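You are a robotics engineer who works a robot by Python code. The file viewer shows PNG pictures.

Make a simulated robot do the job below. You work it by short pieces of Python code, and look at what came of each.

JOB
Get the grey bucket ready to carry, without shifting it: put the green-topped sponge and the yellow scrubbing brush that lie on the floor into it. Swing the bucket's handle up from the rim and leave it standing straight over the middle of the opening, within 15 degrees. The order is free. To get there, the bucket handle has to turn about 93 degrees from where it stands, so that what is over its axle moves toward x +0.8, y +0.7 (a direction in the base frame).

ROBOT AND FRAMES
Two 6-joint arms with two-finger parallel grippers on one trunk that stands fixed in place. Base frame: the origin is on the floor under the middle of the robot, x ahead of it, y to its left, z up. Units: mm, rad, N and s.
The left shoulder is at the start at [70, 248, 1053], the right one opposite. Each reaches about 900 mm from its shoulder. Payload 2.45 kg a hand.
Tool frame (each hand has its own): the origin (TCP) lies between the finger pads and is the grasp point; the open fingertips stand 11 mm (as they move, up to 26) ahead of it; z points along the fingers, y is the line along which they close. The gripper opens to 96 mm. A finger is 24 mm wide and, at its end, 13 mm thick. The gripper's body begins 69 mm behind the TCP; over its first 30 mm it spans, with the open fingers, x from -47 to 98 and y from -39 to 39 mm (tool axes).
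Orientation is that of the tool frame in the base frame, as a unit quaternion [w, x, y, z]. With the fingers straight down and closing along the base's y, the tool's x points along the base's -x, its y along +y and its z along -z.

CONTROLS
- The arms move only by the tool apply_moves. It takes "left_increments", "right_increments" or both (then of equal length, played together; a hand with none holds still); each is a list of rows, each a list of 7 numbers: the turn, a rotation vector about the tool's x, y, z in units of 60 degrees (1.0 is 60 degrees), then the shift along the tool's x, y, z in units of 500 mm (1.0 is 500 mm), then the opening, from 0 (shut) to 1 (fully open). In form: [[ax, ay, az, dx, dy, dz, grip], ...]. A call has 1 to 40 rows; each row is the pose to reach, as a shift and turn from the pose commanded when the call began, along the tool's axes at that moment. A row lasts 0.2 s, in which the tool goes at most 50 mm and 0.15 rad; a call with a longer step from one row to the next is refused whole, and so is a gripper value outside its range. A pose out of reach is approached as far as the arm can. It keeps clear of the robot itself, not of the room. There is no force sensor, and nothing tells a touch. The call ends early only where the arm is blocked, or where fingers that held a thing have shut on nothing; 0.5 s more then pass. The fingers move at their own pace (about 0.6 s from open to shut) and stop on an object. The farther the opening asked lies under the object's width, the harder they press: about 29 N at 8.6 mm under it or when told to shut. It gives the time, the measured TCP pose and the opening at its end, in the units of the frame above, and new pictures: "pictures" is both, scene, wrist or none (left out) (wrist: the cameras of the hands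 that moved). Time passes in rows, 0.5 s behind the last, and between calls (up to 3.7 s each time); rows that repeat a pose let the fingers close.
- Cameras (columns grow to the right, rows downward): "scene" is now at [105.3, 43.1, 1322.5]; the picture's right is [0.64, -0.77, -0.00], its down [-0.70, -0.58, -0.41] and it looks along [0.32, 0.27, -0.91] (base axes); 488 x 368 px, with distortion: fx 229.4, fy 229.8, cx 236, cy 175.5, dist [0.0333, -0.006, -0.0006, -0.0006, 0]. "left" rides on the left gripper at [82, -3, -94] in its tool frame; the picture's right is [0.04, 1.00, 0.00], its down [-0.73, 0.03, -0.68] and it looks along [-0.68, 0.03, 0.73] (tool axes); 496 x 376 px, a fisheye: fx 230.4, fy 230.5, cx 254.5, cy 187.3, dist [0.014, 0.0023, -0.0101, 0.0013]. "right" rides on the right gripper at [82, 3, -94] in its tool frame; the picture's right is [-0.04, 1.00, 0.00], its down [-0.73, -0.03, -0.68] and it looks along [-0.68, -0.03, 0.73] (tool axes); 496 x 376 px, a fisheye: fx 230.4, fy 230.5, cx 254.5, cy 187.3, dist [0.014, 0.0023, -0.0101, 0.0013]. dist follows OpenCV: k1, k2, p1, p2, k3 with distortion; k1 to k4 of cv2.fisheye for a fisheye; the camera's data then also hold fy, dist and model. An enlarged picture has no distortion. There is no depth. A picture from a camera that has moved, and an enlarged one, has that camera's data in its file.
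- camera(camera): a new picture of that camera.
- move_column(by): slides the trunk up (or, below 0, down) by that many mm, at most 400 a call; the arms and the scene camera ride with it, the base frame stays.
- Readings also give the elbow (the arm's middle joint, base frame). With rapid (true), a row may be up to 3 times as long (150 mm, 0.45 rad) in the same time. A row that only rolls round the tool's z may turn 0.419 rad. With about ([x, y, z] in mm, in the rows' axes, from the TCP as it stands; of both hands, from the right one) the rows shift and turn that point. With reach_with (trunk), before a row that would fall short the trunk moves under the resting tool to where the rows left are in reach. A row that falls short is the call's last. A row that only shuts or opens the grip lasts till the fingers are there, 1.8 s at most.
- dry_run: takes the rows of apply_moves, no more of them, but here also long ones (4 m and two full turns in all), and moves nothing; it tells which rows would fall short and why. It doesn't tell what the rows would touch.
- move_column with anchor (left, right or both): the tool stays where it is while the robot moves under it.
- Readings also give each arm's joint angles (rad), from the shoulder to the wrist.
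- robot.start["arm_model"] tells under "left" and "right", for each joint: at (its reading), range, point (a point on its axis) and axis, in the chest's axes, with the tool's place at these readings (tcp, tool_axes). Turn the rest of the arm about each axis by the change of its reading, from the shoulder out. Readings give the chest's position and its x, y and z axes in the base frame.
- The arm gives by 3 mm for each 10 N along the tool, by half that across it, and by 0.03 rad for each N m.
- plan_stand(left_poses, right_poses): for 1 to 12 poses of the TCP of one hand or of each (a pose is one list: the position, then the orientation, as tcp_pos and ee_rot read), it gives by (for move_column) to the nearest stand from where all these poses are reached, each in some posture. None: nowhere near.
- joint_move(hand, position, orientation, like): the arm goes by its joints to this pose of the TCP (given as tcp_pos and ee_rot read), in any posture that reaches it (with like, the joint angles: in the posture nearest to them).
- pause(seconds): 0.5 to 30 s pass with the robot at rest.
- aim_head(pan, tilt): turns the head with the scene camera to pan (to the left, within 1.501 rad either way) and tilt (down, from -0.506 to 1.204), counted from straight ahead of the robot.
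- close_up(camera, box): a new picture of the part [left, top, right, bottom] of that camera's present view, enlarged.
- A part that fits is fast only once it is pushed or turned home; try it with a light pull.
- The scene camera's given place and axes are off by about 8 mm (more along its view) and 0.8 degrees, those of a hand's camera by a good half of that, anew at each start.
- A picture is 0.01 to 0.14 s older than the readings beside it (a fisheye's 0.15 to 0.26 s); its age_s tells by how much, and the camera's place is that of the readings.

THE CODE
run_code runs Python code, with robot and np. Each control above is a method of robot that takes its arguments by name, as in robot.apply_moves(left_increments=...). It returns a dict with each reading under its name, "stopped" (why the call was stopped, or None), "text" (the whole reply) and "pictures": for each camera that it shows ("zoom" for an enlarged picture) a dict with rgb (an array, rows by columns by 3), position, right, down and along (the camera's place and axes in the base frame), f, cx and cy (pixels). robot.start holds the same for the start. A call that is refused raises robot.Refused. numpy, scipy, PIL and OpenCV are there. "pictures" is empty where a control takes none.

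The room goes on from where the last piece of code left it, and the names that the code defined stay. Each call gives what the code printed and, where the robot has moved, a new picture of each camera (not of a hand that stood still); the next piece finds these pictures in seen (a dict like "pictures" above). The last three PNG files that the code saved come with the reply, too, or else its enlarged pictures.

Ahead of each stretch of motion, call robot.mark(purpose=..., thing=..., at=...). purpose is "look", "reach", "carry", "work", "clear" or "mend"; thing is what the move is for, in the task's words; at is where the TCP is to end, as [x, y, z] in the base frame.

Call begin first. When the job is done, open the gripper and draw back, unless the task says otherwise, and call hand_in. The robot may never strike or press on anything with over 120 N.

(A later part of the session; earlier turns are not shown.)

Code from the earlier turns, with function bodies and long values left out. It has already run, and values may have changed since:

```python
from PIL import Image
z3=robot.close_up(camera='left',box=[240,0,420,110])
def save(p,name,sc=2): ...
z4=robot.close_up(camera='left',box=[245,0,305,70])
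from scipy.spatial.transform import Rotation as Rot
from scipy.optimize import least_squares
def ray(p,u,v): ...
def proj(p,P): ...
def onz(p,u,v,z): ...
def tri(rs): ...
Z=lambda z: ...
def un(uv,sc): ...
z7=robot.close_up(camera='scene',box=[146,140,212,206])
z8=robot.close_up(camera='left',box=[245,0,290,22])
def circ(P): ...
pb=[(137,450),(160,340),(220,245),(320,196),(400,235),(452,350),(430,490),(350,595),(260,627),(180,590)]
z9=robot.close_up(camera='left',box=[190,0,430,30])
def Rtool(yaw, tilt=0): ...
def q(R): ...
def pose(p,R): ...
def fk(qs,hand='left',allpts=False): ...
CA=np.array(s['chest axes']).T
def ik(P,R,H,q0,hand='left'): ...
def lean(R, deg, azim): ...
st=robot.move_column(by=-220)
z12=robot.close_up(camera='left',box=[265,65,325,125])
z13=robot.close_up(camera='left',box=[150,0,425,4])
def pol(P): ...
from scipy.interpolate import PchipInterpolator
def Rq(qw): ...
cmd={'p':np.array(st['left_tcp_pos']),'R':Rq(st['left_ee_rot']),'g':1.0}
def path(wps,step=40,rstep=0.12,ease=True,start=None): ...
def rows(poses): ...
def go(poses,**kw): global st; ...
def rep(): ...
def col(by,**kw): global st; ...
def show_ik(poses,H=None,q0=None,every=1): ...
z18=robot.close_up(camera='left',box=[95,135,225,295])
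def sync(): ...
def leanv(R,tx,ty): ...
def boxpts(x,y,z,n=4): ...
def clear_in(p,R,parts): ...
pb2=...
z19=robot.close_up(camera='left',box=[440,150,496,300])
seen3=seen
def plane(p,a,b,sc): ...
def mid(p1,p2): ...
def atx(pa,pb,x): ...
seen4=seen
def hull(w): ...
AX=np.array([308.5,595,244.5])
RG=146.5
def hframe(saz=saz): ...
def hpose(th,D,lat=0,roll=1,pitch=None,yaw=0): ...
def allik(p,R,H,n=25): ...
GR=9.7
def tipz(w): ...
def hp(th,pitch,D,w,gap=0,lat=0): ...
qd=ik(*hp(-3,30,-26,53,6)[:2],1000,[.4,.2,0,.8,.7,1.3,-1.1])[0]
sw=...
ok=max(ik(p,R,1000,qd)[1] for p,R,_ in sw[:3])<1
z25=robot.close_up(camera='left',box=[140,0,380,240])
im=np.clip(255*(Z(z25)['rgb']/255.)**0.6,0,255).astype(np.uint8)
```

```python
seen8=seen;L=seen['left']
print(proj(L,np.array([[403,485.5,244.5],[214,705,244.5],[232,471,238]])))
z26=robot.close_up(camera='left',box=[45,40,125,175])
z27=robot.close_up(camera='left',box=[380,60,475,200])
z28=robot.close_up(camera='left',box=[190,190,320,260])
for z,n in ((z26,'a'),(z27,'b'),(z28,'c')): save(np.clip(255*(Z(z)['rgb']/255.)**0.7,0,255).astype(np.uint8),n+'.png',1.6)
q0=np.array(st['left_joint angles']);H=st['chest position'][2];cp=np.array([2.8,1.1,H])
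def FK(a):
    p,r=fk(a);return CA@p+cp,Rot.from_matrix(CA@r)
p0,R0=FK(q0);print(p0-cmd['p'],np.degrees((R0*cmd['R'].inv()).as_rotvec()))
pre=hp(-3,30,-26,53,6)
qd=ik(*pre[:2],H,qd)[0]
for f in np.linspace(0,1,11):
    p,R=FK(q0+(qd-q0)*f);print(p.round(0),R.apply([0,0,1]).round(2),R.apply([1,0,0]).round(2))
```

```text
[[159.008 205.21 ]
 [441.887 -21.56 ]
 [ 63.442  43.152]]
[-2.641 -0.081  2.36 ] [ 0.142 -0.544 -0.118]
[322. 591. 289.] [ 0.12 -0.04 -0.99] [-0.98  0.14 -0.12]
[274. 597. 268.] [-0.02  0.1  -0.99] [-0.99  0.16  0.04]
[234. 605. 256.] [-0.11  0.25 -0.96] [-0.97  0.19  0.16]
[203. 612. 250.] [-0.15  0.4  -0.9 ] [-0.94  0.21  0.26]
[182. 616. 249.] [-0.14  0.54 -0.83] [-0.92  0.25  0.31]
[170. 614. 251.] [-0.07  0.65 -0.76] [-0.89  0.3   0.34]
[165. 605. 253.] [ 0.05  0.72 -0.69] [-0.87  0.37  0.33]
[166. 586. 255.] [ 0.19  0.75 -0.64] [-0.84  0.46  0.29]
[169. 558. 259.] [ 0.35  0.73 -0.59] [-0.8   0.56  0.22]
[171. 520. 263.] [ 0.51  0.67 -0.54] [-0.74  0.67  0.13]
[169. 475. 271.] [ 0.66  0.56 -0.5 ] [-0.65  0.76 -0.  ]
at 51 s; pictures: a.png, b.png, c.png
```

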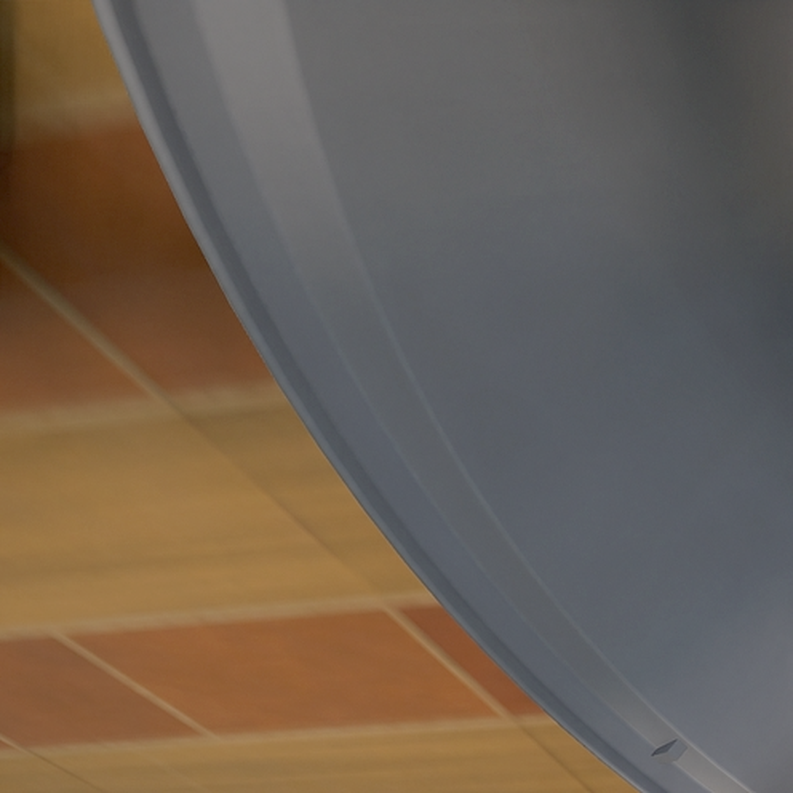

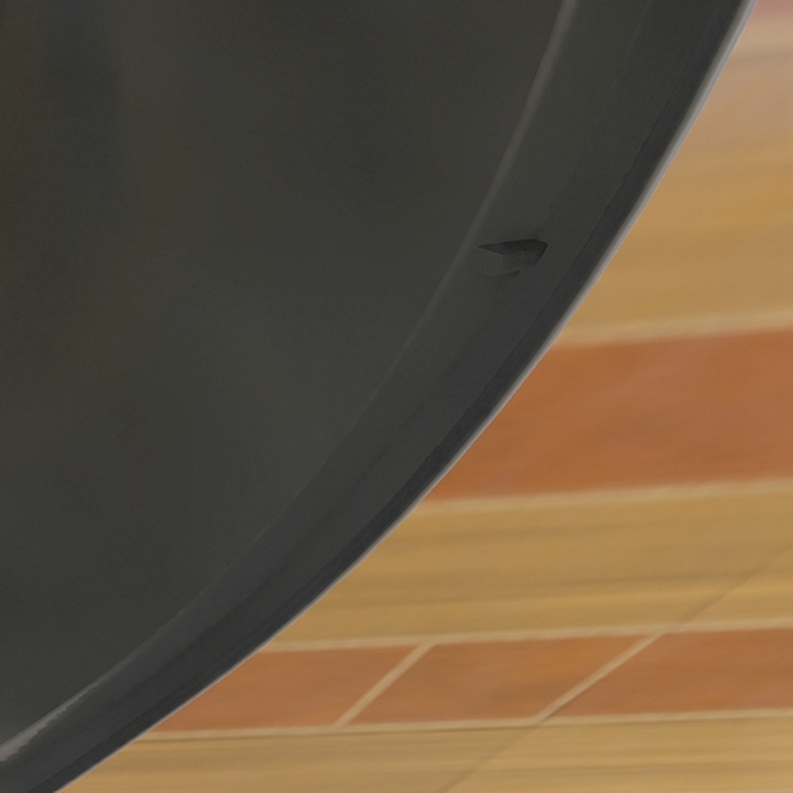

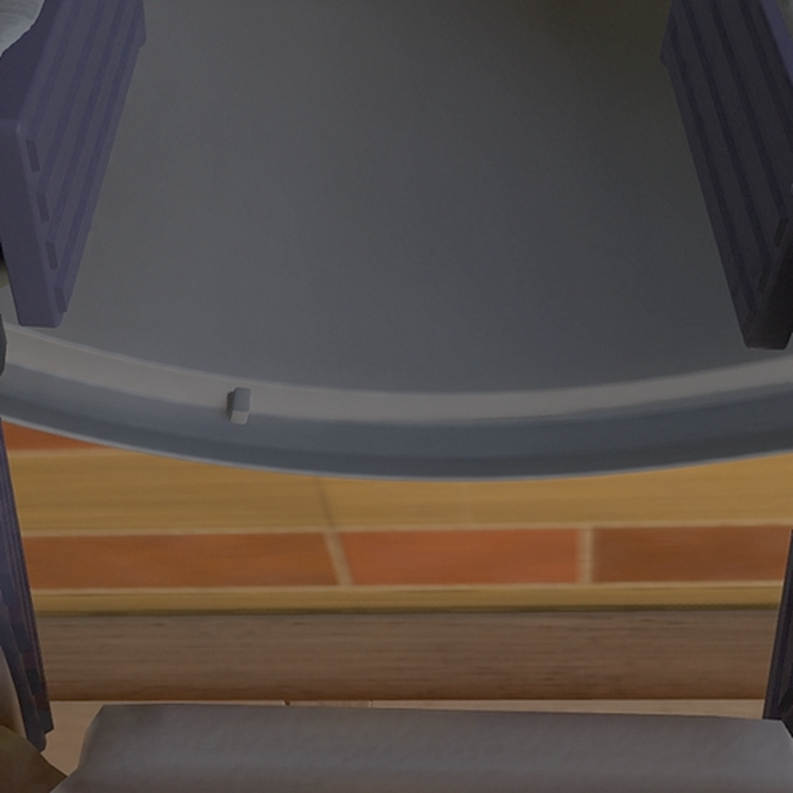

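```python
pre=hp(-3,30,-32,53,6)
qd=ik(*pre[:2],H,qd)[0]
dp=cmd['p']-p0;dR=cmd['R']*R0.inv()
ts=[0,.22,.55,.82,1]
fp=PchipInterpolator(ts,np.array([cmd['p'],[292,578,322],[222,533,330],[168,481,305],pre[0]]))
n=14;w=np.ones(n);w[0]=.55;w[1]=.9;w[-2]=.8;w[-1]=.45;T=np.cumsum(w)/w.sum()
Ph=[];a=q0.copy()
for f in T:
    a=a.copy();a[4:]=q0[4:]+(qd-q0)[4:]*f
    a[4]=q0[4]+(qd-q0)[4]*(1-(1-f)**2);a[6]=q0[6]+(qd-q0)[6]*(1-(1-f)**2)
    b=np.clip(2*(1-f),0,1)
    def res(x):
        a[[0,1,3]]=x;return FK(a)[0]+dp*b-fp(f)
    x=least_squares(res,a[[0,1,3]]).x;a[[0,1,3]]=x
    R=Rot.from_rotvec(dR.as_rotvec()*b)*FK(a)[1]
    prev=Ph[-1] if Ph else (cmd['p'],cmd['R'])
    Ph.append((fp(f),R,.6+(pre[2]-.6)*min(1,3*f)))
    print(fp(f).round(0),a.round(2),R.apply([0,0,1]).round(2),round(np.linalg.norm(fp(f)-prev[0])),round((prev[1].inv()*R).magnitude(),3),clear_in(fp(f),R,hull(56)))
print(robot.dry_run(left_increments=rows(Ph))['text'])
for n_,rs in dict(nub2=[ray(Z(z3),*un((249,760),2)),ray(Z(z13),*un((544,966),2)),ray(Z(z28),*un((239,410),1.6))],nub4=[ray(Z(z8),*un((333,660),1.6)),ray(Z(z26),*un((668,752),1.6))],nub3=[ray(Z(z3),*un((778,357),2)),ray(Z(z27),*un((522,257),1.6))]).items():
    P_,e=tri(rs);print(n_,pol(P_),e)
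```

```text
[319. 589. 296.] [ 0.9   0.6   0.    0.85  1.36 -0.4  -1.92] [ 0.05 -0.   -1.  ] 11 0.084 {'body': 120, 'cam': 105, 'upper': 164, 'fing': 79, 'knuck': 81}
[309. 586. 310.] [ 0.99  0.6   0.    0.98  1.23 -0.26 -1.81] [-0.04  0.06 -1.  ] 17 0.116 {'body': 125, 'cam': 125, 'upper': 168, 'fing': 83, 'knuck': 85}
[297. 580. 320.] [ 1.05  0.59  0.    1.1   1.1  -0.11 -1.69] [-0.12  0.15 -0.98] 17 0.114 {'body': 125, 'cam': 139, 'upper': 166, 'fing': 77, 'knuck': 84}
[282. 573. 324.] [ 1.07  0.55  0.    1.18  0.98  0.05 -1.58] [-0.16  0.24 -0.96] 16 0.115 {'body': 119, 'cam': 142, 'upper': 158, 'fing': 66, 'knuck': 76}
[266. 564. 327.] [ 1.08  0.52  0.    1.27  0.87  0.2  -1.49] [-0.18  0.33 -0.93] 19 0.112 {'body': 110, 'cam': 139, 'upper': 150, 'fing': 52, 'knuck': 66}
[248. 552. 329.] [ 1.07  0.48  0.    1.35  0.77  0.35 -1.4 ] [-0.17  0.42 -0.89] 21 0.11 {'body': 101, 'cam': 139, 'upper': 143, 'fing': 38, 'knuck': 54}
[231. 540. 330.] [ 1.04  0.43  0.    1.42  0.69  0.5  -1.33] [-0.14  0.49 -0.86] 22 0.109 {'body': 96, 'cam': 138, 'upper': 138, 'fing': 29, 'knuck': 48}
[214. 526. 329.] [ 1.    0.39  0.    1.47  0.61  0.66 -1.26] [-0.07  0.54 -0.84] 22 0.112 {'body': 92, 'cam': 137, 'upper': 136, 'fing': 23, 'knuck': 44}
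[194. 509. 324.] [ 0.93  0.34  0.    1.51  0.55  0.81 -1.21] [ 0.01  0.58 -0.82] 27 0.119 {'body': 91, 'cam': 137, 'upper': 136, 'fing': 17, 'knuck': 43}
[176. 492. 315.] [ 0.85  0.29  0.    1.5   0.51  0.96 -1.17] [ 0.11  0.59 -0.8 ] 26 0.126 {'body': 98, 'cam': 138, 'upper': 142, 'fing': 22, 'knuck': 48}
[168. 481. 305.] [ 0.75  0.25  0.    1.45  0.47  1.11 -1.14] [ 0.24  0.6  -0.76] 17 0.142 {'body': 102, 'cam': 135, 'upper': 147, 'fing': 19, 'knuck': 48}
[166. 475. 293.] [ 0.63  0.22  0.    1.33  0.45  1.27 -1.12] [ 0.4   0.6  -0.69] 13 0.173 {'body': 103, 'cam': 125, 'upper': 148, 'fing': 16, 'knuck': 46}
[165. 472. 281.] [ 0.5   0.2   0.    1.15  0.44  1.39 -1.11] [ 0.55  0.59 -0.6 ] 12 0.18 {'body': 101, 'cam': 115, 'upper': 148, 'fing': 13, 'knuck': 42}
[165. 472. 274.] [ 0.38  0.19  0.    0.95  0.44  1.46 -1.11] [ 0.66  0.56 -0.5 ] 7 0.148 {'body': 99, 'cam': 108, 'upper': 149, 'fing': 10, 'knuck': 39}
every row is in reach
nub2 (array([434.9, 551.4, 253. ]), 'r', np.float64(133.4), 'az', np.float64(-18.6)) [1.306 0.258 1.08 ]
nub4 (array([333.7, 464.4, 252.7]), 'r', np.float64(132.0), 'az', np.float64(-79.0)) [0.432 0.432]
nub3 (array([281.2, 726.1, 255.8]), 'r', np.float64(134.9), 'az', np.float64(101.7)) [0.243 0.243]
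at 51 s; pictures: scene
```

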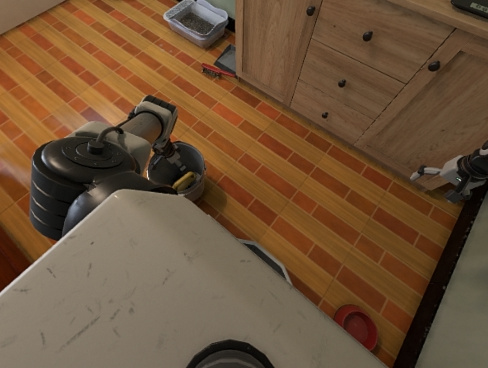

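```python
fp=PchipInterpolator(ts,np.array([cmd['p'],[292,578,326],[220,531,342],[161,474,314],pre[0]]))
w=np.array([.6,.9,1.15,1.15,1.15,1.15,1.1,1.05,1,.9,.8,.7,.62,.55,.45,.28]);T=np.cumsum(w)/w.sum();T[-1]=1
Ph=[];a=q0.copy();mx=0;mc=99
for f in T:
    a=a.copy();a[4:]=q0[4:]+(qd-q0)[4:]*f
    a[4]=q0[4]+(qd-q0)[4]*(1-(1-f)**2);a[6]=q0[6]+(qd-q0)[6]*(1-(1-f)**2)
    b=np.clip(2*(1-f),0,1)
    def res(x):
        a[[0,1,3]]=x;return FK(a)[0]+dp*b-fp(f)
    x=least_squares(res,a[[0,1,3]]).x;a[[0,1,3]]=x
    R=Rot.from_rotvec(dR.as_rotvec()*b)*FK(a)[1]
    prev=Ph[-1] if Ph else (cmd['p'],cmd['R'])
    Ph.append((fp(f),R,pre[2]))
    mx=max(mx,(prev[1].inv()*R).magnitude());cl=clear_in(fp(f),R,hull(56))['fing']
    print(fp(f).round(0),a.round(2),round((prev[1].inv()*R).magnitude(),3),cl)
t=robot.dry_run(left_increments=rows(Ph))['text'];print(t)
if mx<.149 and 'every row is in reach' in t:
    robot.mark(purpose='reach',thing="bucket's handle",at=[192,495,253])
    go(Ph)
```

```text
[319. 589. 297.] [ 0.9   0.6   0.    0.86  1.36 -0.39 -1.92] 0.087 80
[310. 586. 311.] [ 0.99  0.6   0.    0.98  1.24 -0.27 -1.81] 0.109 83
[296. 580. 324.] [ 1.06  0.59  0.    1.11  1.09 -0.1  -1.68] 0.121 78
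[281. 572. 331.] [ 1.1   0.56  0.    1.22  0.96  0.06 -1.57] 0.12 68
[262. 561. 336.] [ 1.11  0.53  0.    1.32  0.85  0.23 -1.47] 0.116 55
[243. 548. 340.] [ 1.1   0.48  0.    1.41  0.75  0.39 -1.38] 0.115 45
[224. 534. 342.] [ 1.07  0.44  0.    1.49  0.66  0.55 -1.31] 0.113 37
[205. 518. 340.] [ 1.02  0.39  0.    1.54  0.6   0.7  -1.25] 0.114 34
[184. 498. 333.] [ 0.95  0.33  0.    1.57  0.54  0.84 -1.2 ] 0.117 32
[168. 482. 324.] [ 0.87  0.28  0.    1.56  0.51  0.97 -1.17] 0.109 35
[161. 474. 316.] [ 0.8   0.25  0.    1.53  0.48  1.09 -1.15] 0.106 34
[161. 473. 307.] [ 0.73  0.23  0.    1.46  0.46  1.19 -1.13] 0.109 28
[161. 472. 298.] [ 0.65  0.22  0.    1.37  0.45  1.27 -1.12] 0.112 23
[162. 472. 288.] [ 0.56  0.2   0.    1.25  0.45  1.35 -1.12] 0.118 19
[164. 472. 279.] [ 0.46  0.19  0.    1.1   0.44  1.42 -1.11] 0.122 13
[165. 472. 274.] [ 0.38  0.19  0.    0.95  0.44  1.46 -1.11] 0.103 10
every row is in reach
t 55.5 stopped None tcp [166.1, 472.3, 272.1] err [ 0.8  0.5 -1.8] roterr [ 0.03 -0.31  0.15] w 53.1 q [0.367, 0.185, 0.0, 0.942, 0.445, 1.461, -1.107] H 1005.2
at 55 s; pictures: scene, left
```

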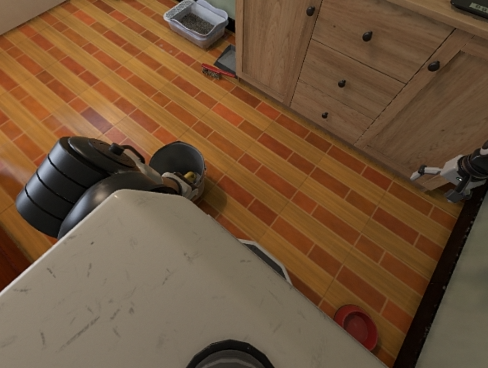

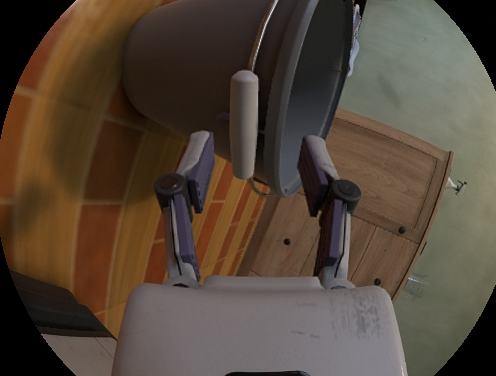

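```python
from PIL import ImageDraw
seen9=seen
def overlay(p,name,th=-3,sc=2,gam=.8):
    im=Image.fromarray(np.clip(255*(p['rgb']/255.)**gam,0,255).astype(np.uint8));im=im.resize((im.width*sc,im.height*sc),Image.LANCZOS);d=ImageDraw.Draw(im)
    def dots(Pn,c,r=1.5):
        Pn=np.array(Pn);Pn=Pn[(Pn-p['position'])@p['along']>5]
        if len(Pn)==0: return
        for u,v in (proj(p,Pn)+.5)*sc-.5: d.ellipse([u-r,v-r,u+r,v+r],fill=c)
    sv,ax=hframe();t=np.radians(th);G=AX+RG*(-sv*np.cos(t)+np.array([0,0,np.sin(t)]))
    an=np.linspace(0,2*np.pi,24,endpoint=False)
    for l in (-42,0,42): dots([G+l*ax+GR*(np.cos(a)*sv+[0,0,np.sin(a)]) for a in an],'lime')
    dots([G+47*ax,G-47*ax,AX+145.8*ax,AX-145.8*ax],'yellow',3)
    dots([[AX[0]+138*np.cos(a),AX[1]+138*np.sin(a),262] for a in np.linspace(0,2*np.pi,120)],'cyan')
    w=st['left_gripper_width'];Rm=Rq(st['left_ee_rot'])
    dots([np.array(st['left_tcp_pos'])+Rm.apply([x,y*w/2,tipz(w)]) for x in (-12,12) for y in (-1,1)],'red',3)
    im.save(name)
z29=robot.close_up(camera='left',box=[180,50,340,215])
overlay(Z(z29),'a.png');save(Z(z29),'b.png',2)
```

```text
at 55 s; pictures: a.png, b.png
```

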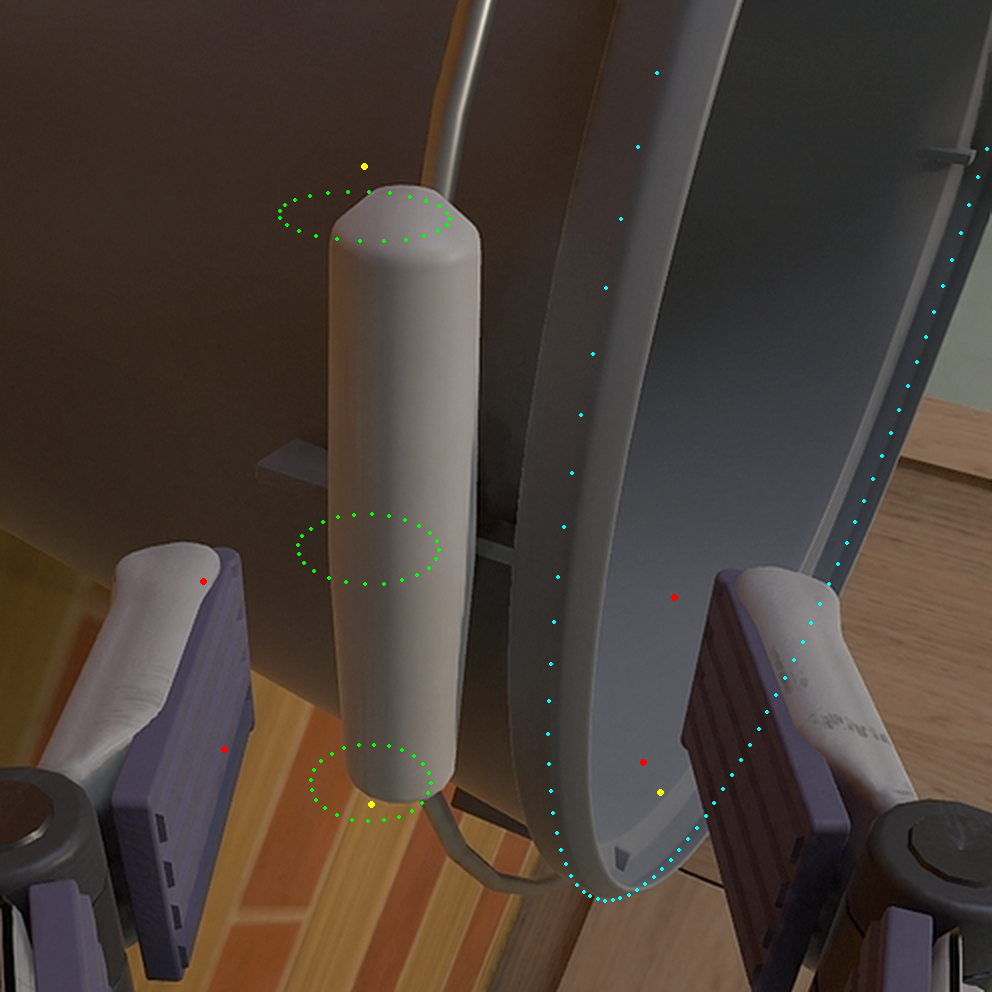

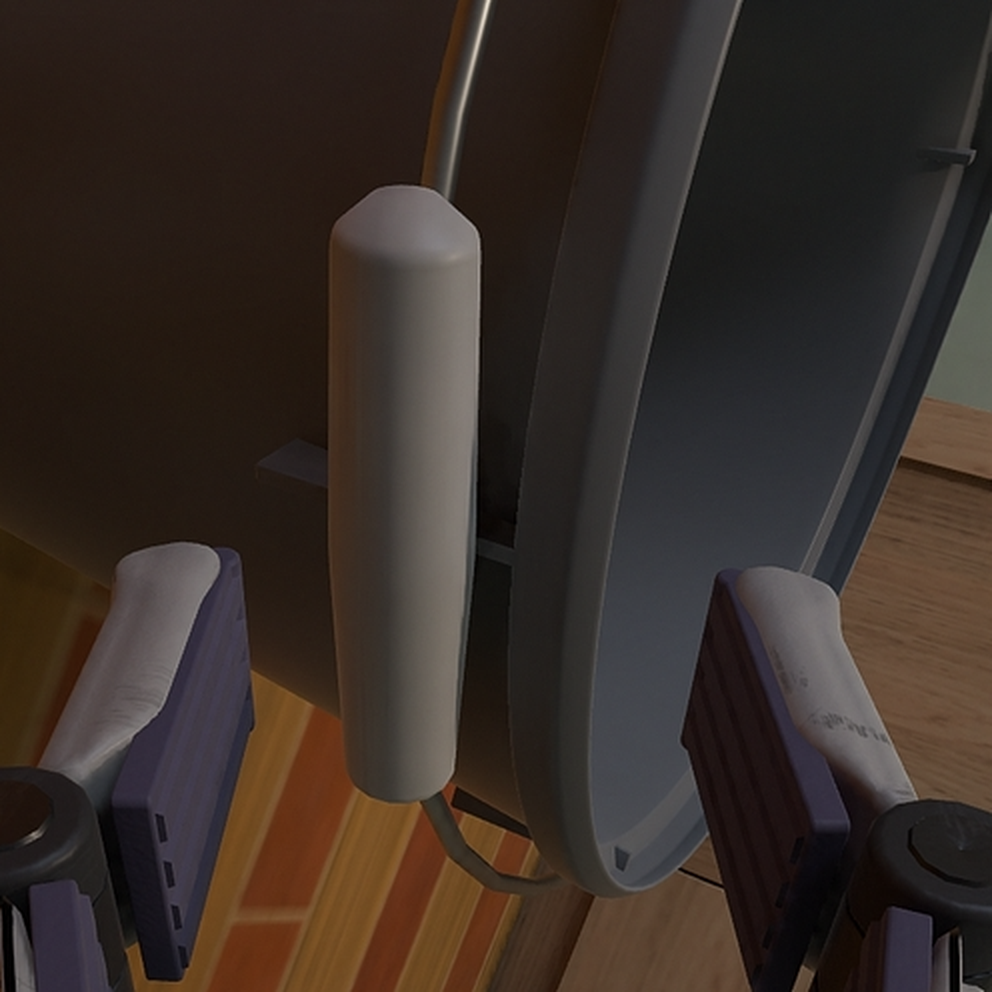

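```python
def cor(p,m):
    M=np.c_[p['right'],p['down'],p['along']];M2=M@Rot.from_rotvec(np.radians(m[3:6])).as_matrix()
    o=dict(p);o.update(position=p['position']+M@m[:3],right=M2[:,0],down=M2[:,1],along=M2[:,2]);return o
def cray(p,uv,sc):
    o,d=ray(p,*un(uv,sc));M=np.c_[p['right'],p['down'],p['along']];return o,M,M.T@d
def wray(c,m,Rm):
    o,M,d=c;return o+M@m[:3],M@(Rm@d)
obs=[('nub',-60,cray(Z(z3),(249,760),2)),('nub',-60,cray(Z(z13),(544,966),2)),('nub',-60,cray(Z(z28),(239,416),1.6)),
 ('nub',-120,cray(Z(z8),(330,660),1.6)),('nub',-120,cray(Z(z26),(664,755),1.6)),('nub',-120,cray(Z(z29),(621,853),2)),
 ('nub',60,cray(Z(z3),(780,357),2)),('nub',60,cray(Z(z27),(533,255),1.6)),('nub',60,cray(Z(z29),(970,156),2)),
 ('nub',180,cray(Z(z9),(362,261),2)),('nub',120,cray(Z(z9),(709,163),2)),('nub',120,cray(seen3['left'],(462,191),1)),('nub',-60,cray(seen3['left'],(7,157),1)),
 ('hinge',-1,cray(Z(z4),(362,681),1.6)),('hinge',-1,cray(Z(z12),(303,476),1.6)),('hinge',-1,cray(Z(z19),(699,304),2)),
 ('gend',1,cray(Z(z29),(404,196),2))]
obs+=[('rim',0,cray(Z(z29),u,2)) for u in [(738,10),(690,170),(655,310),(625,470),(600,640),(594,760)]]
obs+=[('rim',0,cray(Z(z26),u,1.6)) for u in [(100,5),(215,280),(350,500),(470,640),(630,780)]]
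obs+=[('rim',0,cray(Z(z27),u,1.6)) for u in [(750,5),(620,245),(440,478)]]
obs+=[('rim',0,cray(Z(z28),u,1.6)) for u in [(20,424),(220,465),(430,480),(600,474),(785,452)]]
obs+=[('rim',0,cray(Z(z12),u,1.6)) for u in [(222,5),(305,255),(430,490),(580,670),(715,785)]]
obs+=[('gsil',0,cray(Z(z29),u,2)) for u in [(328,450),(476,450),(330,550),(473,550)]]
obs+=[('gsil',0,cray(Z(z9),(335,212),2))]
obs+=[('bot',0,cray(Z(z3),u,2)) for u in pb[::2]]+[('bot',0,cray(Z(z13),u,2)) for u in pb2[::2]]
obs+=[('bot',0,cray(seen3['left'],u,1)) for u in [(171,75),(200,19),(243,6),(285,19),(314,72),(176,100)]]
obs+=[('bot',0,cray(seen4['left'],u,1)) for u in [(123,1),(96,78),(118,150),(363,1),(389,80),(385,115)]]
Rm_=Rq(st['left_ee_rot']);pm=np.array(st['left_tcp_pos'])
tips=[(pm,Rm_,53.1,1,-1,cray(Z(z29),(240,548),2)),(pm,Rm_,53.1,-1,-1,cray(Z(z29),(256,726),2)),(pm,Rm_,53.1,1,1,cray(Z(z29),(718,568),2)),(pm,Rm_,53.1,-1,1,cray(Z(z29),(680,742),2)),
 (np.array([681.7,272.4,96.2]),Rq([0.029,-0.611,0.791,-0.021]),95.9,1,-1,cray(Z(z18),(521,65),1.6)),(np.array([681.7,272.4,96.2]),Rq([0.029,-0.611,0.791,-0.021]),95.9,-1,-1,cray(Z(z18),(554,206),1.6))]
names='cx cy saz rn zn rh zh rr zr RG gl GR zb rb padx tipoff'.split()
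x0=np.r_[np.zeros(6),308.5,595,40.7,133,255,145.8,244.5,137,262,146.5,46,9.7,5,101,12,0]
def resid(x,show=False):
    m=x[:6];Rm=Rot.from_rotvec(np.radians(m[3:])).as_matrix();v=dict(zip(names,x[6:]));r=[]
    sv,ax=hframe(v['saz']);A=np.array([v['cx'],v['cy'],v['zh']]);t=np.radians(-3);G=A+v['RG']*(-sv*np.cos(t)+[0,0,np.sin(t)])
    for k,a,c in obs:
        o,d=wray(c,m,Rm)
        if k=='nub': an=np.radians(v['saz']+a);e=np.cross(np.array([A[0]+v['rn']*np.cos(an),A[1]+v['rn']*np.sin(an),v['zn']])-o,d)
        elif k=='hinge': e=np.cross(A+a*v['rh']*ax-o,d)
        elif k=='gend': e=np.cross(G+a*v['gl']*ax-o,d)
        elif k=='gsil': n=np.cross(d,ax);e=[abs((G-o)@n)/np.linalg.norm(n)-v['GR']]
        else:
            z,rr=(v['zr'],v['rr']) if k=='rim' else (v['zb'],v['rb'])
            Q=o+d*(z-o[2])/d[2];u=Q[:2]-A[:2];un_=np.r_[u/np.linalg.norm(u),0]
            e=[(np.linalg.norm(u)-rr)*abs(d[2])/np.hypot(d[2],d@un_)*.7]
        if show and k not in('rim','bot'): print(k,a,np.round(np.linalg.norm(e),1))
        r+=list(e)
    for p,R,w,sx,sy,c in tips:
        o,d=wray(c,m,Rm);e=np.cross(p+R.apply([sx*v['padx'],sy*w/2,tipz(w)+(v['tipoff'] if w<90 else 0)])-o,d);r+=list(e)
        if show: print('tip',np.linalg.norm(e).round(1))
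    return np.r_[r,m[:3]/4,m[3:]/.5,v['tipoff']/1]
sol=least_squares(resid,x0,loss='cauchy',f_scale=1.5);resid(sol.x,True)
MC=sol.x[:6];V=dict(zip(names,sol.x[6:].round(1)));print(MC,V)
print(np.sqrt(np.diag(np.linalg.inv(sol.jac.T@sol.jac))).round(1))
```

```text
nub -60 2.4
nub -60 0.9
nub -60 1.2
nub -120 0.5
nub -120 0.6
nub -120 2.2
nub 60 0.5
nub 60 1.2
nub 60 101.6
nub 180 1.4
nub 120 0.7
nub 120 1.0
nub -60 0.6
hinge -1 1.4
hinge -1 0.6
hinge -1 0.7
gend 1 0.1
gsil 0 0.0
gsil 0 0.2
gsil 0 0.2
gsil 0 0.1
gsil 0 0.1
tip 1.9
tip 1.8
tip 1.6
tip 1.5
tip 2.3
tip 2.4
[-2.86   3.279  2.489 -0.064  0.092 -0.215] {'cx': np.float64(311.7), 'cy': np.float64(592.4), 'saz': np.float64(41.4), 'rn': np.float64(134.8), 'zn': np.float64(254.2), 'rh': np.float64(145.6), 'zh': np.float64(245.5), 'rr': np.float64(135.6), 'zr': np.float64(264.9), 'RG': np.float64(145.1), 'gl': np.float64(45.3), 'GR': np.float64(9.8), 'zb': np.float64(6.3), 'rb': np.float64(100.4), 'padx': np.float64(12.3), 'tipoff': np.float64(-0.4)}
[0.8 0.8 1.1 0.1 0.1 0.1 0.6 0.6 0.2 0.6 1.2 0.9 1.  0.7 1.  1.1 1.4 0.5 2.  0.6 0.6 0.9]
at 55 s; pictures: none, as the robot has not moved
```

```python
AX=np.array([V['cx'],V['cy'],V['zh']]);saz=float(V['saz']);RG=float(V['RG']);GR=9.8;C=AX[:2].copy()
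hframe.__defaults__=(saz,)
sync()
go(path([hp(-3,30,8,53,5)],step=16))
z30=robot.close_up(camera='left',box=[170,50,340,230])
overlay(cor(Z(z30),MC),'a.png')
```

```text
t 56.8 stopped None tcp [197.2, 492.5, 256.3] err [-0.1  0.9  0.5] roterr [-0.12 -0.38 -0.05] w 53.1 q [0.351, 0.204, 0.0, 0.791, 0.447, 1.33, -1.148] H 1005.2
at 57 s; pictures: scene, left, a.png
```

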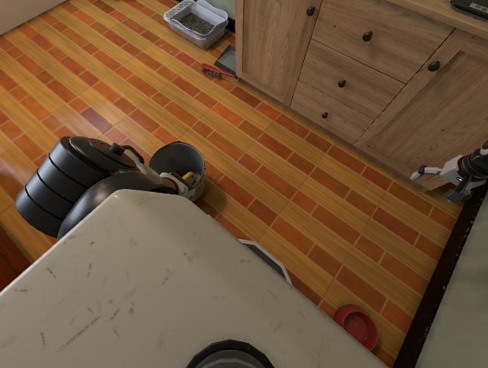

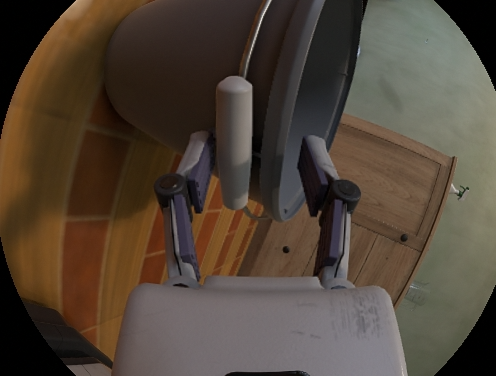

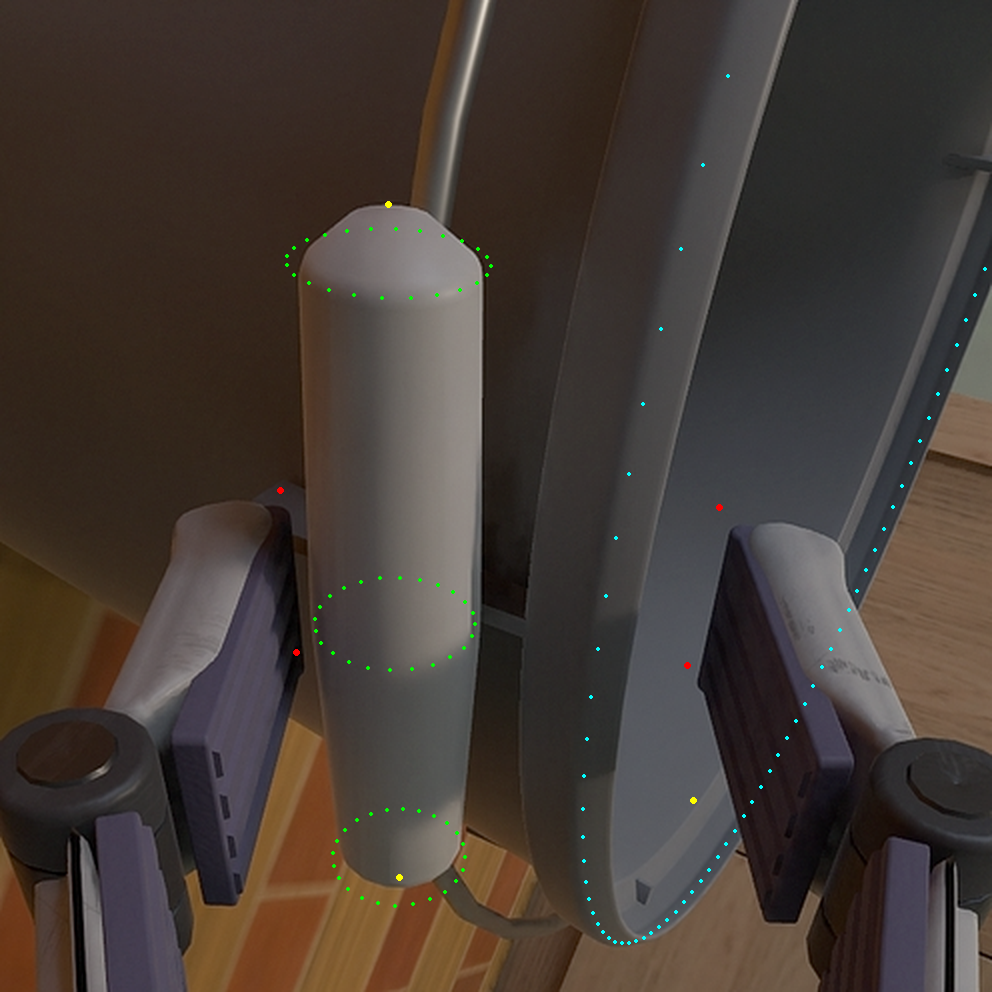

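```python
def pit(th): return float(np.interp(th,[-3,13,30,90],[30,41,50,78]))
sync()
S1=[hp(-3,30,8.5,53,1)]+[hp(t,pit(t),9,53,0) for t in (0,3.5,7,11,15)]+[hp(20,pit(20),11,43,0),hp(25,pit(25),13,33,0),hp(30,pit(30),14,23,0)]
print(robot.dry_run(left_increments=rows(S1+[hp(t,pit(t),14,23,0) for t in np.linspace(35,90,12)]))['text'])
robot.mark(purpose='work',thing="bucket's handle",at=[float(a) for a in hp(90,78,14,23,0)[0].round(0)])
go(S1)
z31=robot.close_up(camera='left',box=[110,20,340,250])
overlay(cor(Z(z31),MC),'a.png',th=30)
```

```text
every row is in reach
t 59.1 stopped None tcp [209.9, 504.6, 327.8] err [-2.7 -0.5 -0.5] roterr [0.29 0.   0.25] w 23.1 q [0.785, 0.4, 0.0, 1.499, 0.056, 1.302, -1.075] H 1005.2
at 59 s; pictures: scene, left, a.png
```

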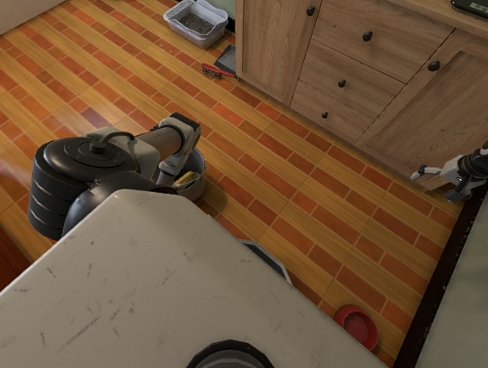

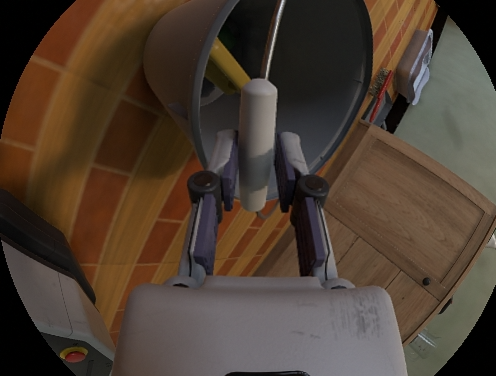

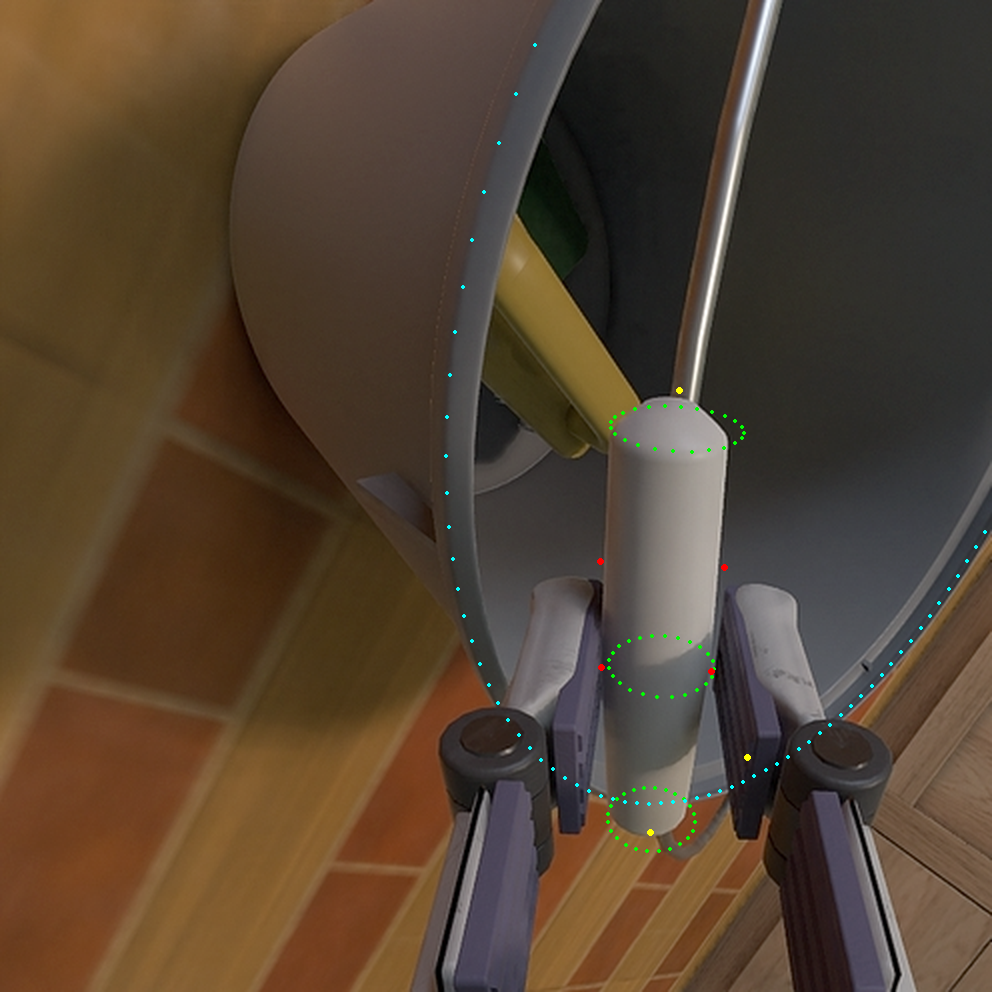

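```python
sync()
ths=[33,38,44,50,56,62,68,74,80,85,88.5,90.5]
go([hp(t,pit(t),15,23,0) for t in ths])
z32=robot.close_up(camera='left',box=[100,0,420,290])
overlay(cor(Z(z32),MC),'a.png',th=90)
z33=robot.close_up(camera='scene',box=[130,120,225,212])
save(Z(z33),'b.png',2)
```

```text
t 62.5 stopped None tcp [313.9, 592.1, 401.8] err [ 1.7 -0.7  0.1] roterr [ 0.03 -0.14  0.  ] w 22.3 q [1.33, 0.81, 0.0, 1.487, -0.572, 0.354, -1.061] H 1006.7
at 63 s; pictures: scene, left, a.png, b.png
```

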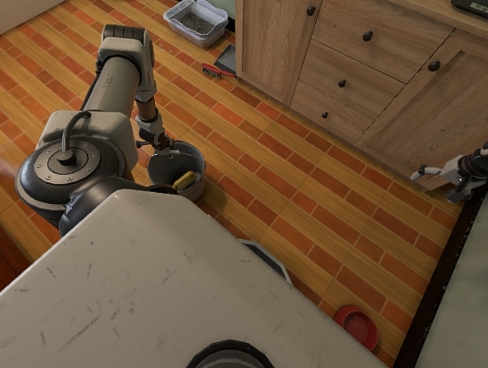

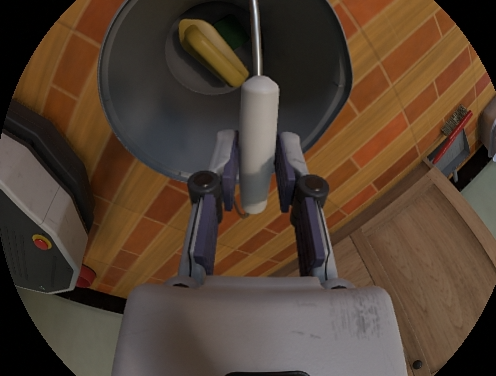

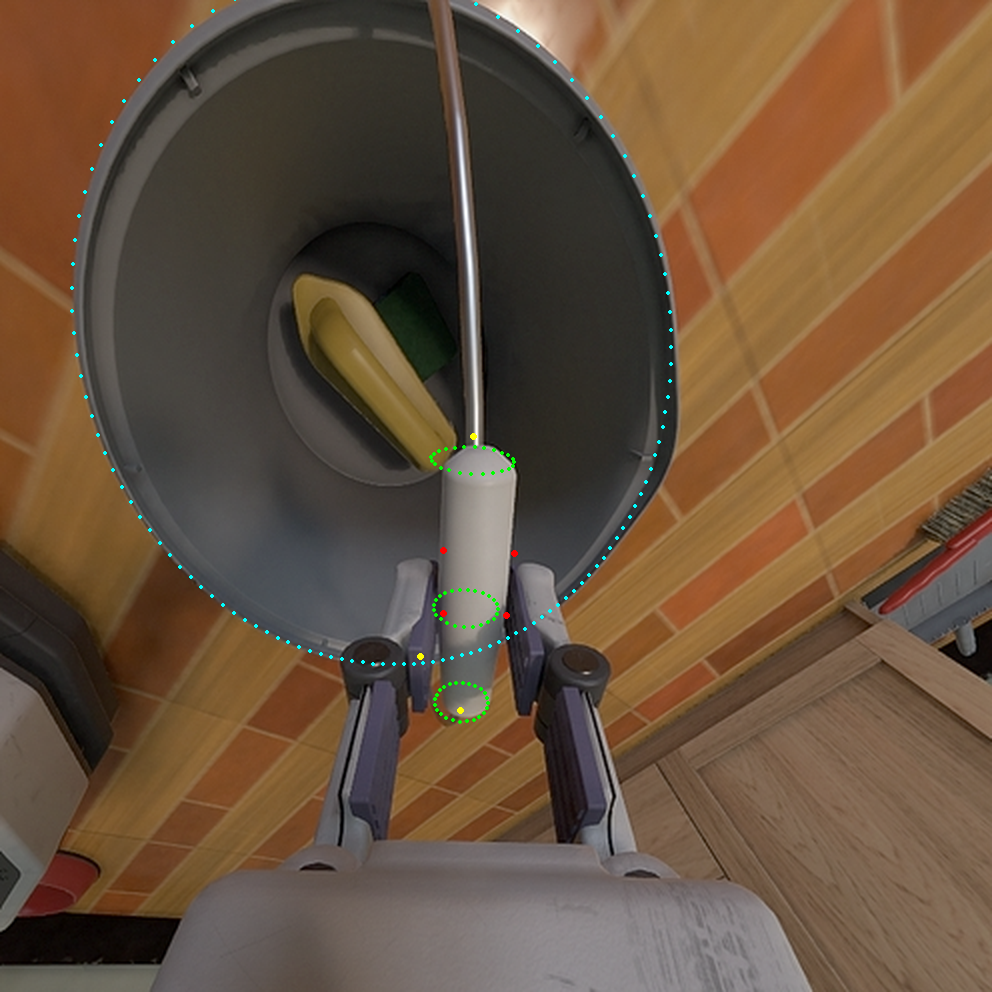

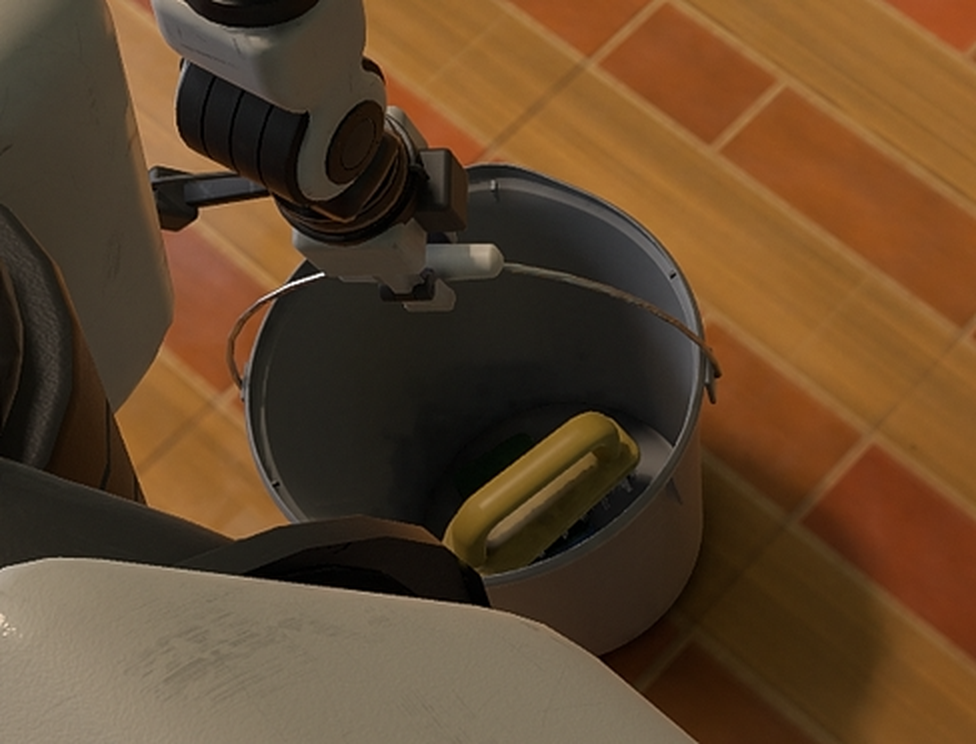

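```python
sync()
R=cmd['R'];p=cmd['p']
pend=np.array([335,560,530.])
P=[(p,R,.6)]+path([(p-R.apply([0,0,50]),R,1.0),(pend,R,1.0)],step=35,start=dict(p=p,R=R,g=.6))
show_ik(P)
t=robot.dry_run(left_increments=rows(P))['text'];print(t)
if 'every row is in reach' in t:
    robot.mark(purpose='clear',thing="bucket's handle",at=[335,560,530])
    go(P)
    z34=robot.close_up(camera='left',box=[130,0,380,200])
    overlay(cor(Z(z34),MC),'a.png',th=90)
    z35=robot.close_up(camera='scene',box=[130,120,225,212])
    save(Z(z35),'b.png',2)
```

```text
[314. 592. 402.] [ 1.32  0.8   0.    1.46 -0.6   0.34 -1.02] 0.0 elbow [314. 517. 911.] wrist [282. 564. 604.] 0.6
[310. 591. 417.] [ 1.38  0.84  0.    1.53 -0.51  0.34 -1.16] 0.0 elbow [308. 529. 929.] wrist [278. 562. 619.] 0.72
[306. 587. 443.] [ 1.49  0.92  0.    1.63 -0.34  0.33 -1.43] 0.0 elbow [292. 547. 957.] wrist [274. 558. 645.] 0.93
[308. 581. 471.] [ 1.62  1.01  0.    1.72 -0.06  0.33 -1.81] 0.0 elbow [269. 566. 986.] wrist [276. 552. 673.] 1.0
[317. 572. 499.] [ 1.76  1.09  0.    1.8   0.27  0.35 -2.21] 0.0 elbow [ 245.  581. 1009.] wrist [285. 544. 701.] 1.0
[328. 565. 519.] [ 1.86  1.13  0.    1.85  0.48  0.39 -2.45] 0.0 elbow [ 231.  588. 1023.] wrist [295. 536. 722.] 1.0
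[335. 560. 530.] [ 1.91  1.14  0.    1.88  0.57  0.42 -2.55] 0.0 elbow [ 226.  590. 1030.] wrist [303. 532. 732.] 1.0
every row is in reach
t 65.0 stopped None tcp [333.6, 559.3, 530.2] err [-1.4 -0.7  0.2] roterr [ 0.14 -0.18 -0.1 ] w 96.0 q [1.937, 1.18, 0.0, 1.904, 0.567, 0.454, -2.583] H 1006.7
at 65 s; pictures: scene, left, a.png, b.png
```

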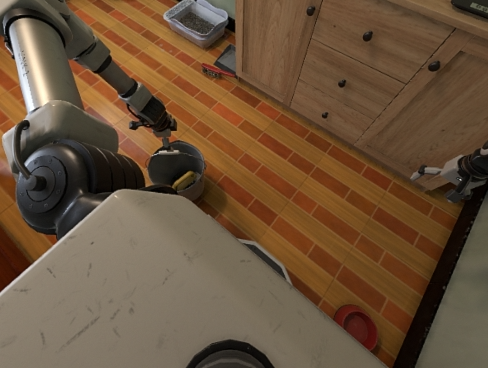

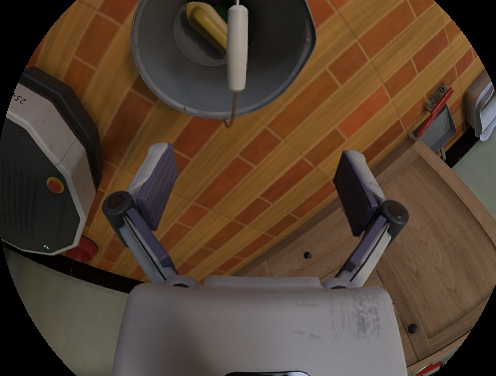

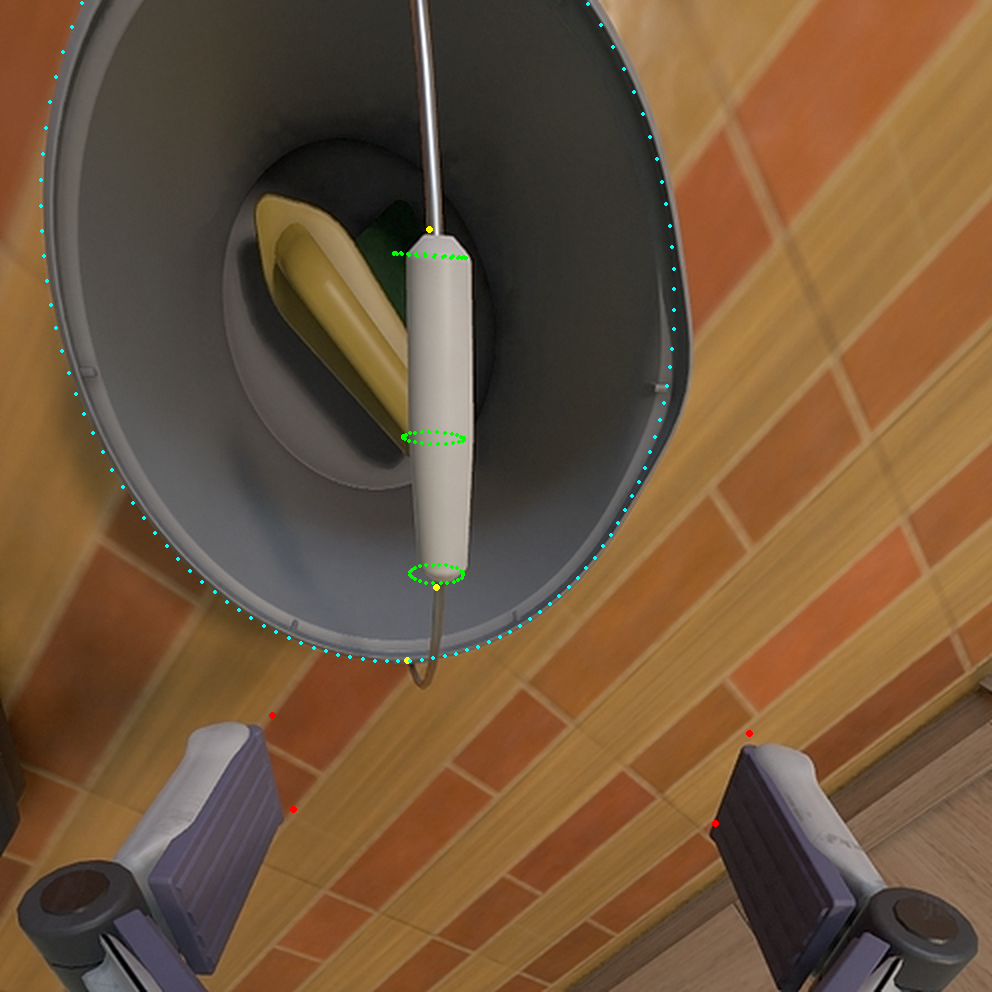

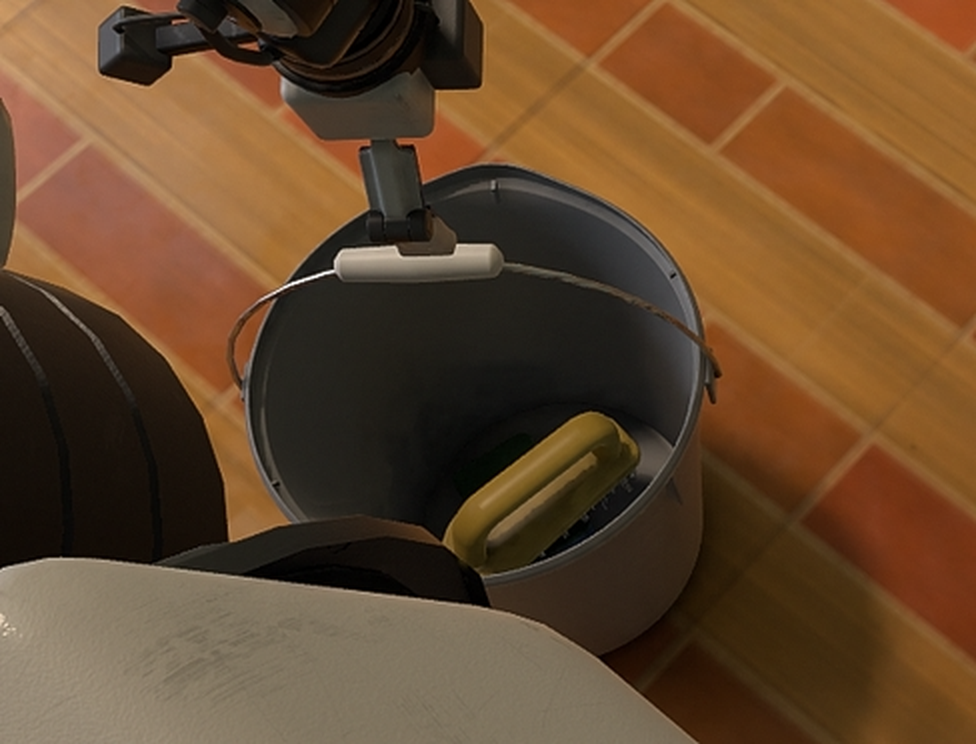

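```python
for a,b in [((503,93),(493,185)),((744,215),(671,275)),((210,498),(275,484))]:
    print('rim shift',onz(Z(z35),*un(b,2),254)-onz(Z(z7),*un(a,2),254))
G=onz(cor(Z(z34),MC),*un((441,440),2),AX[2]+RG);sv,ax=hframe()
print('handle off upright, deg',np.degrees(np.arcsin((G-AX)@sv/RG)))
```

```text
rim shift [2.131 3.183 0.   ]
rim shift [1.69  3.433 0.   ]
rim shift [2.386 2.063 0.   ]
handle off upright, deg 0.9184506858383786
at 65 s; pictures: none, as the robot has not moved
```

Request:
hand_in()

```text
Handed in.
```

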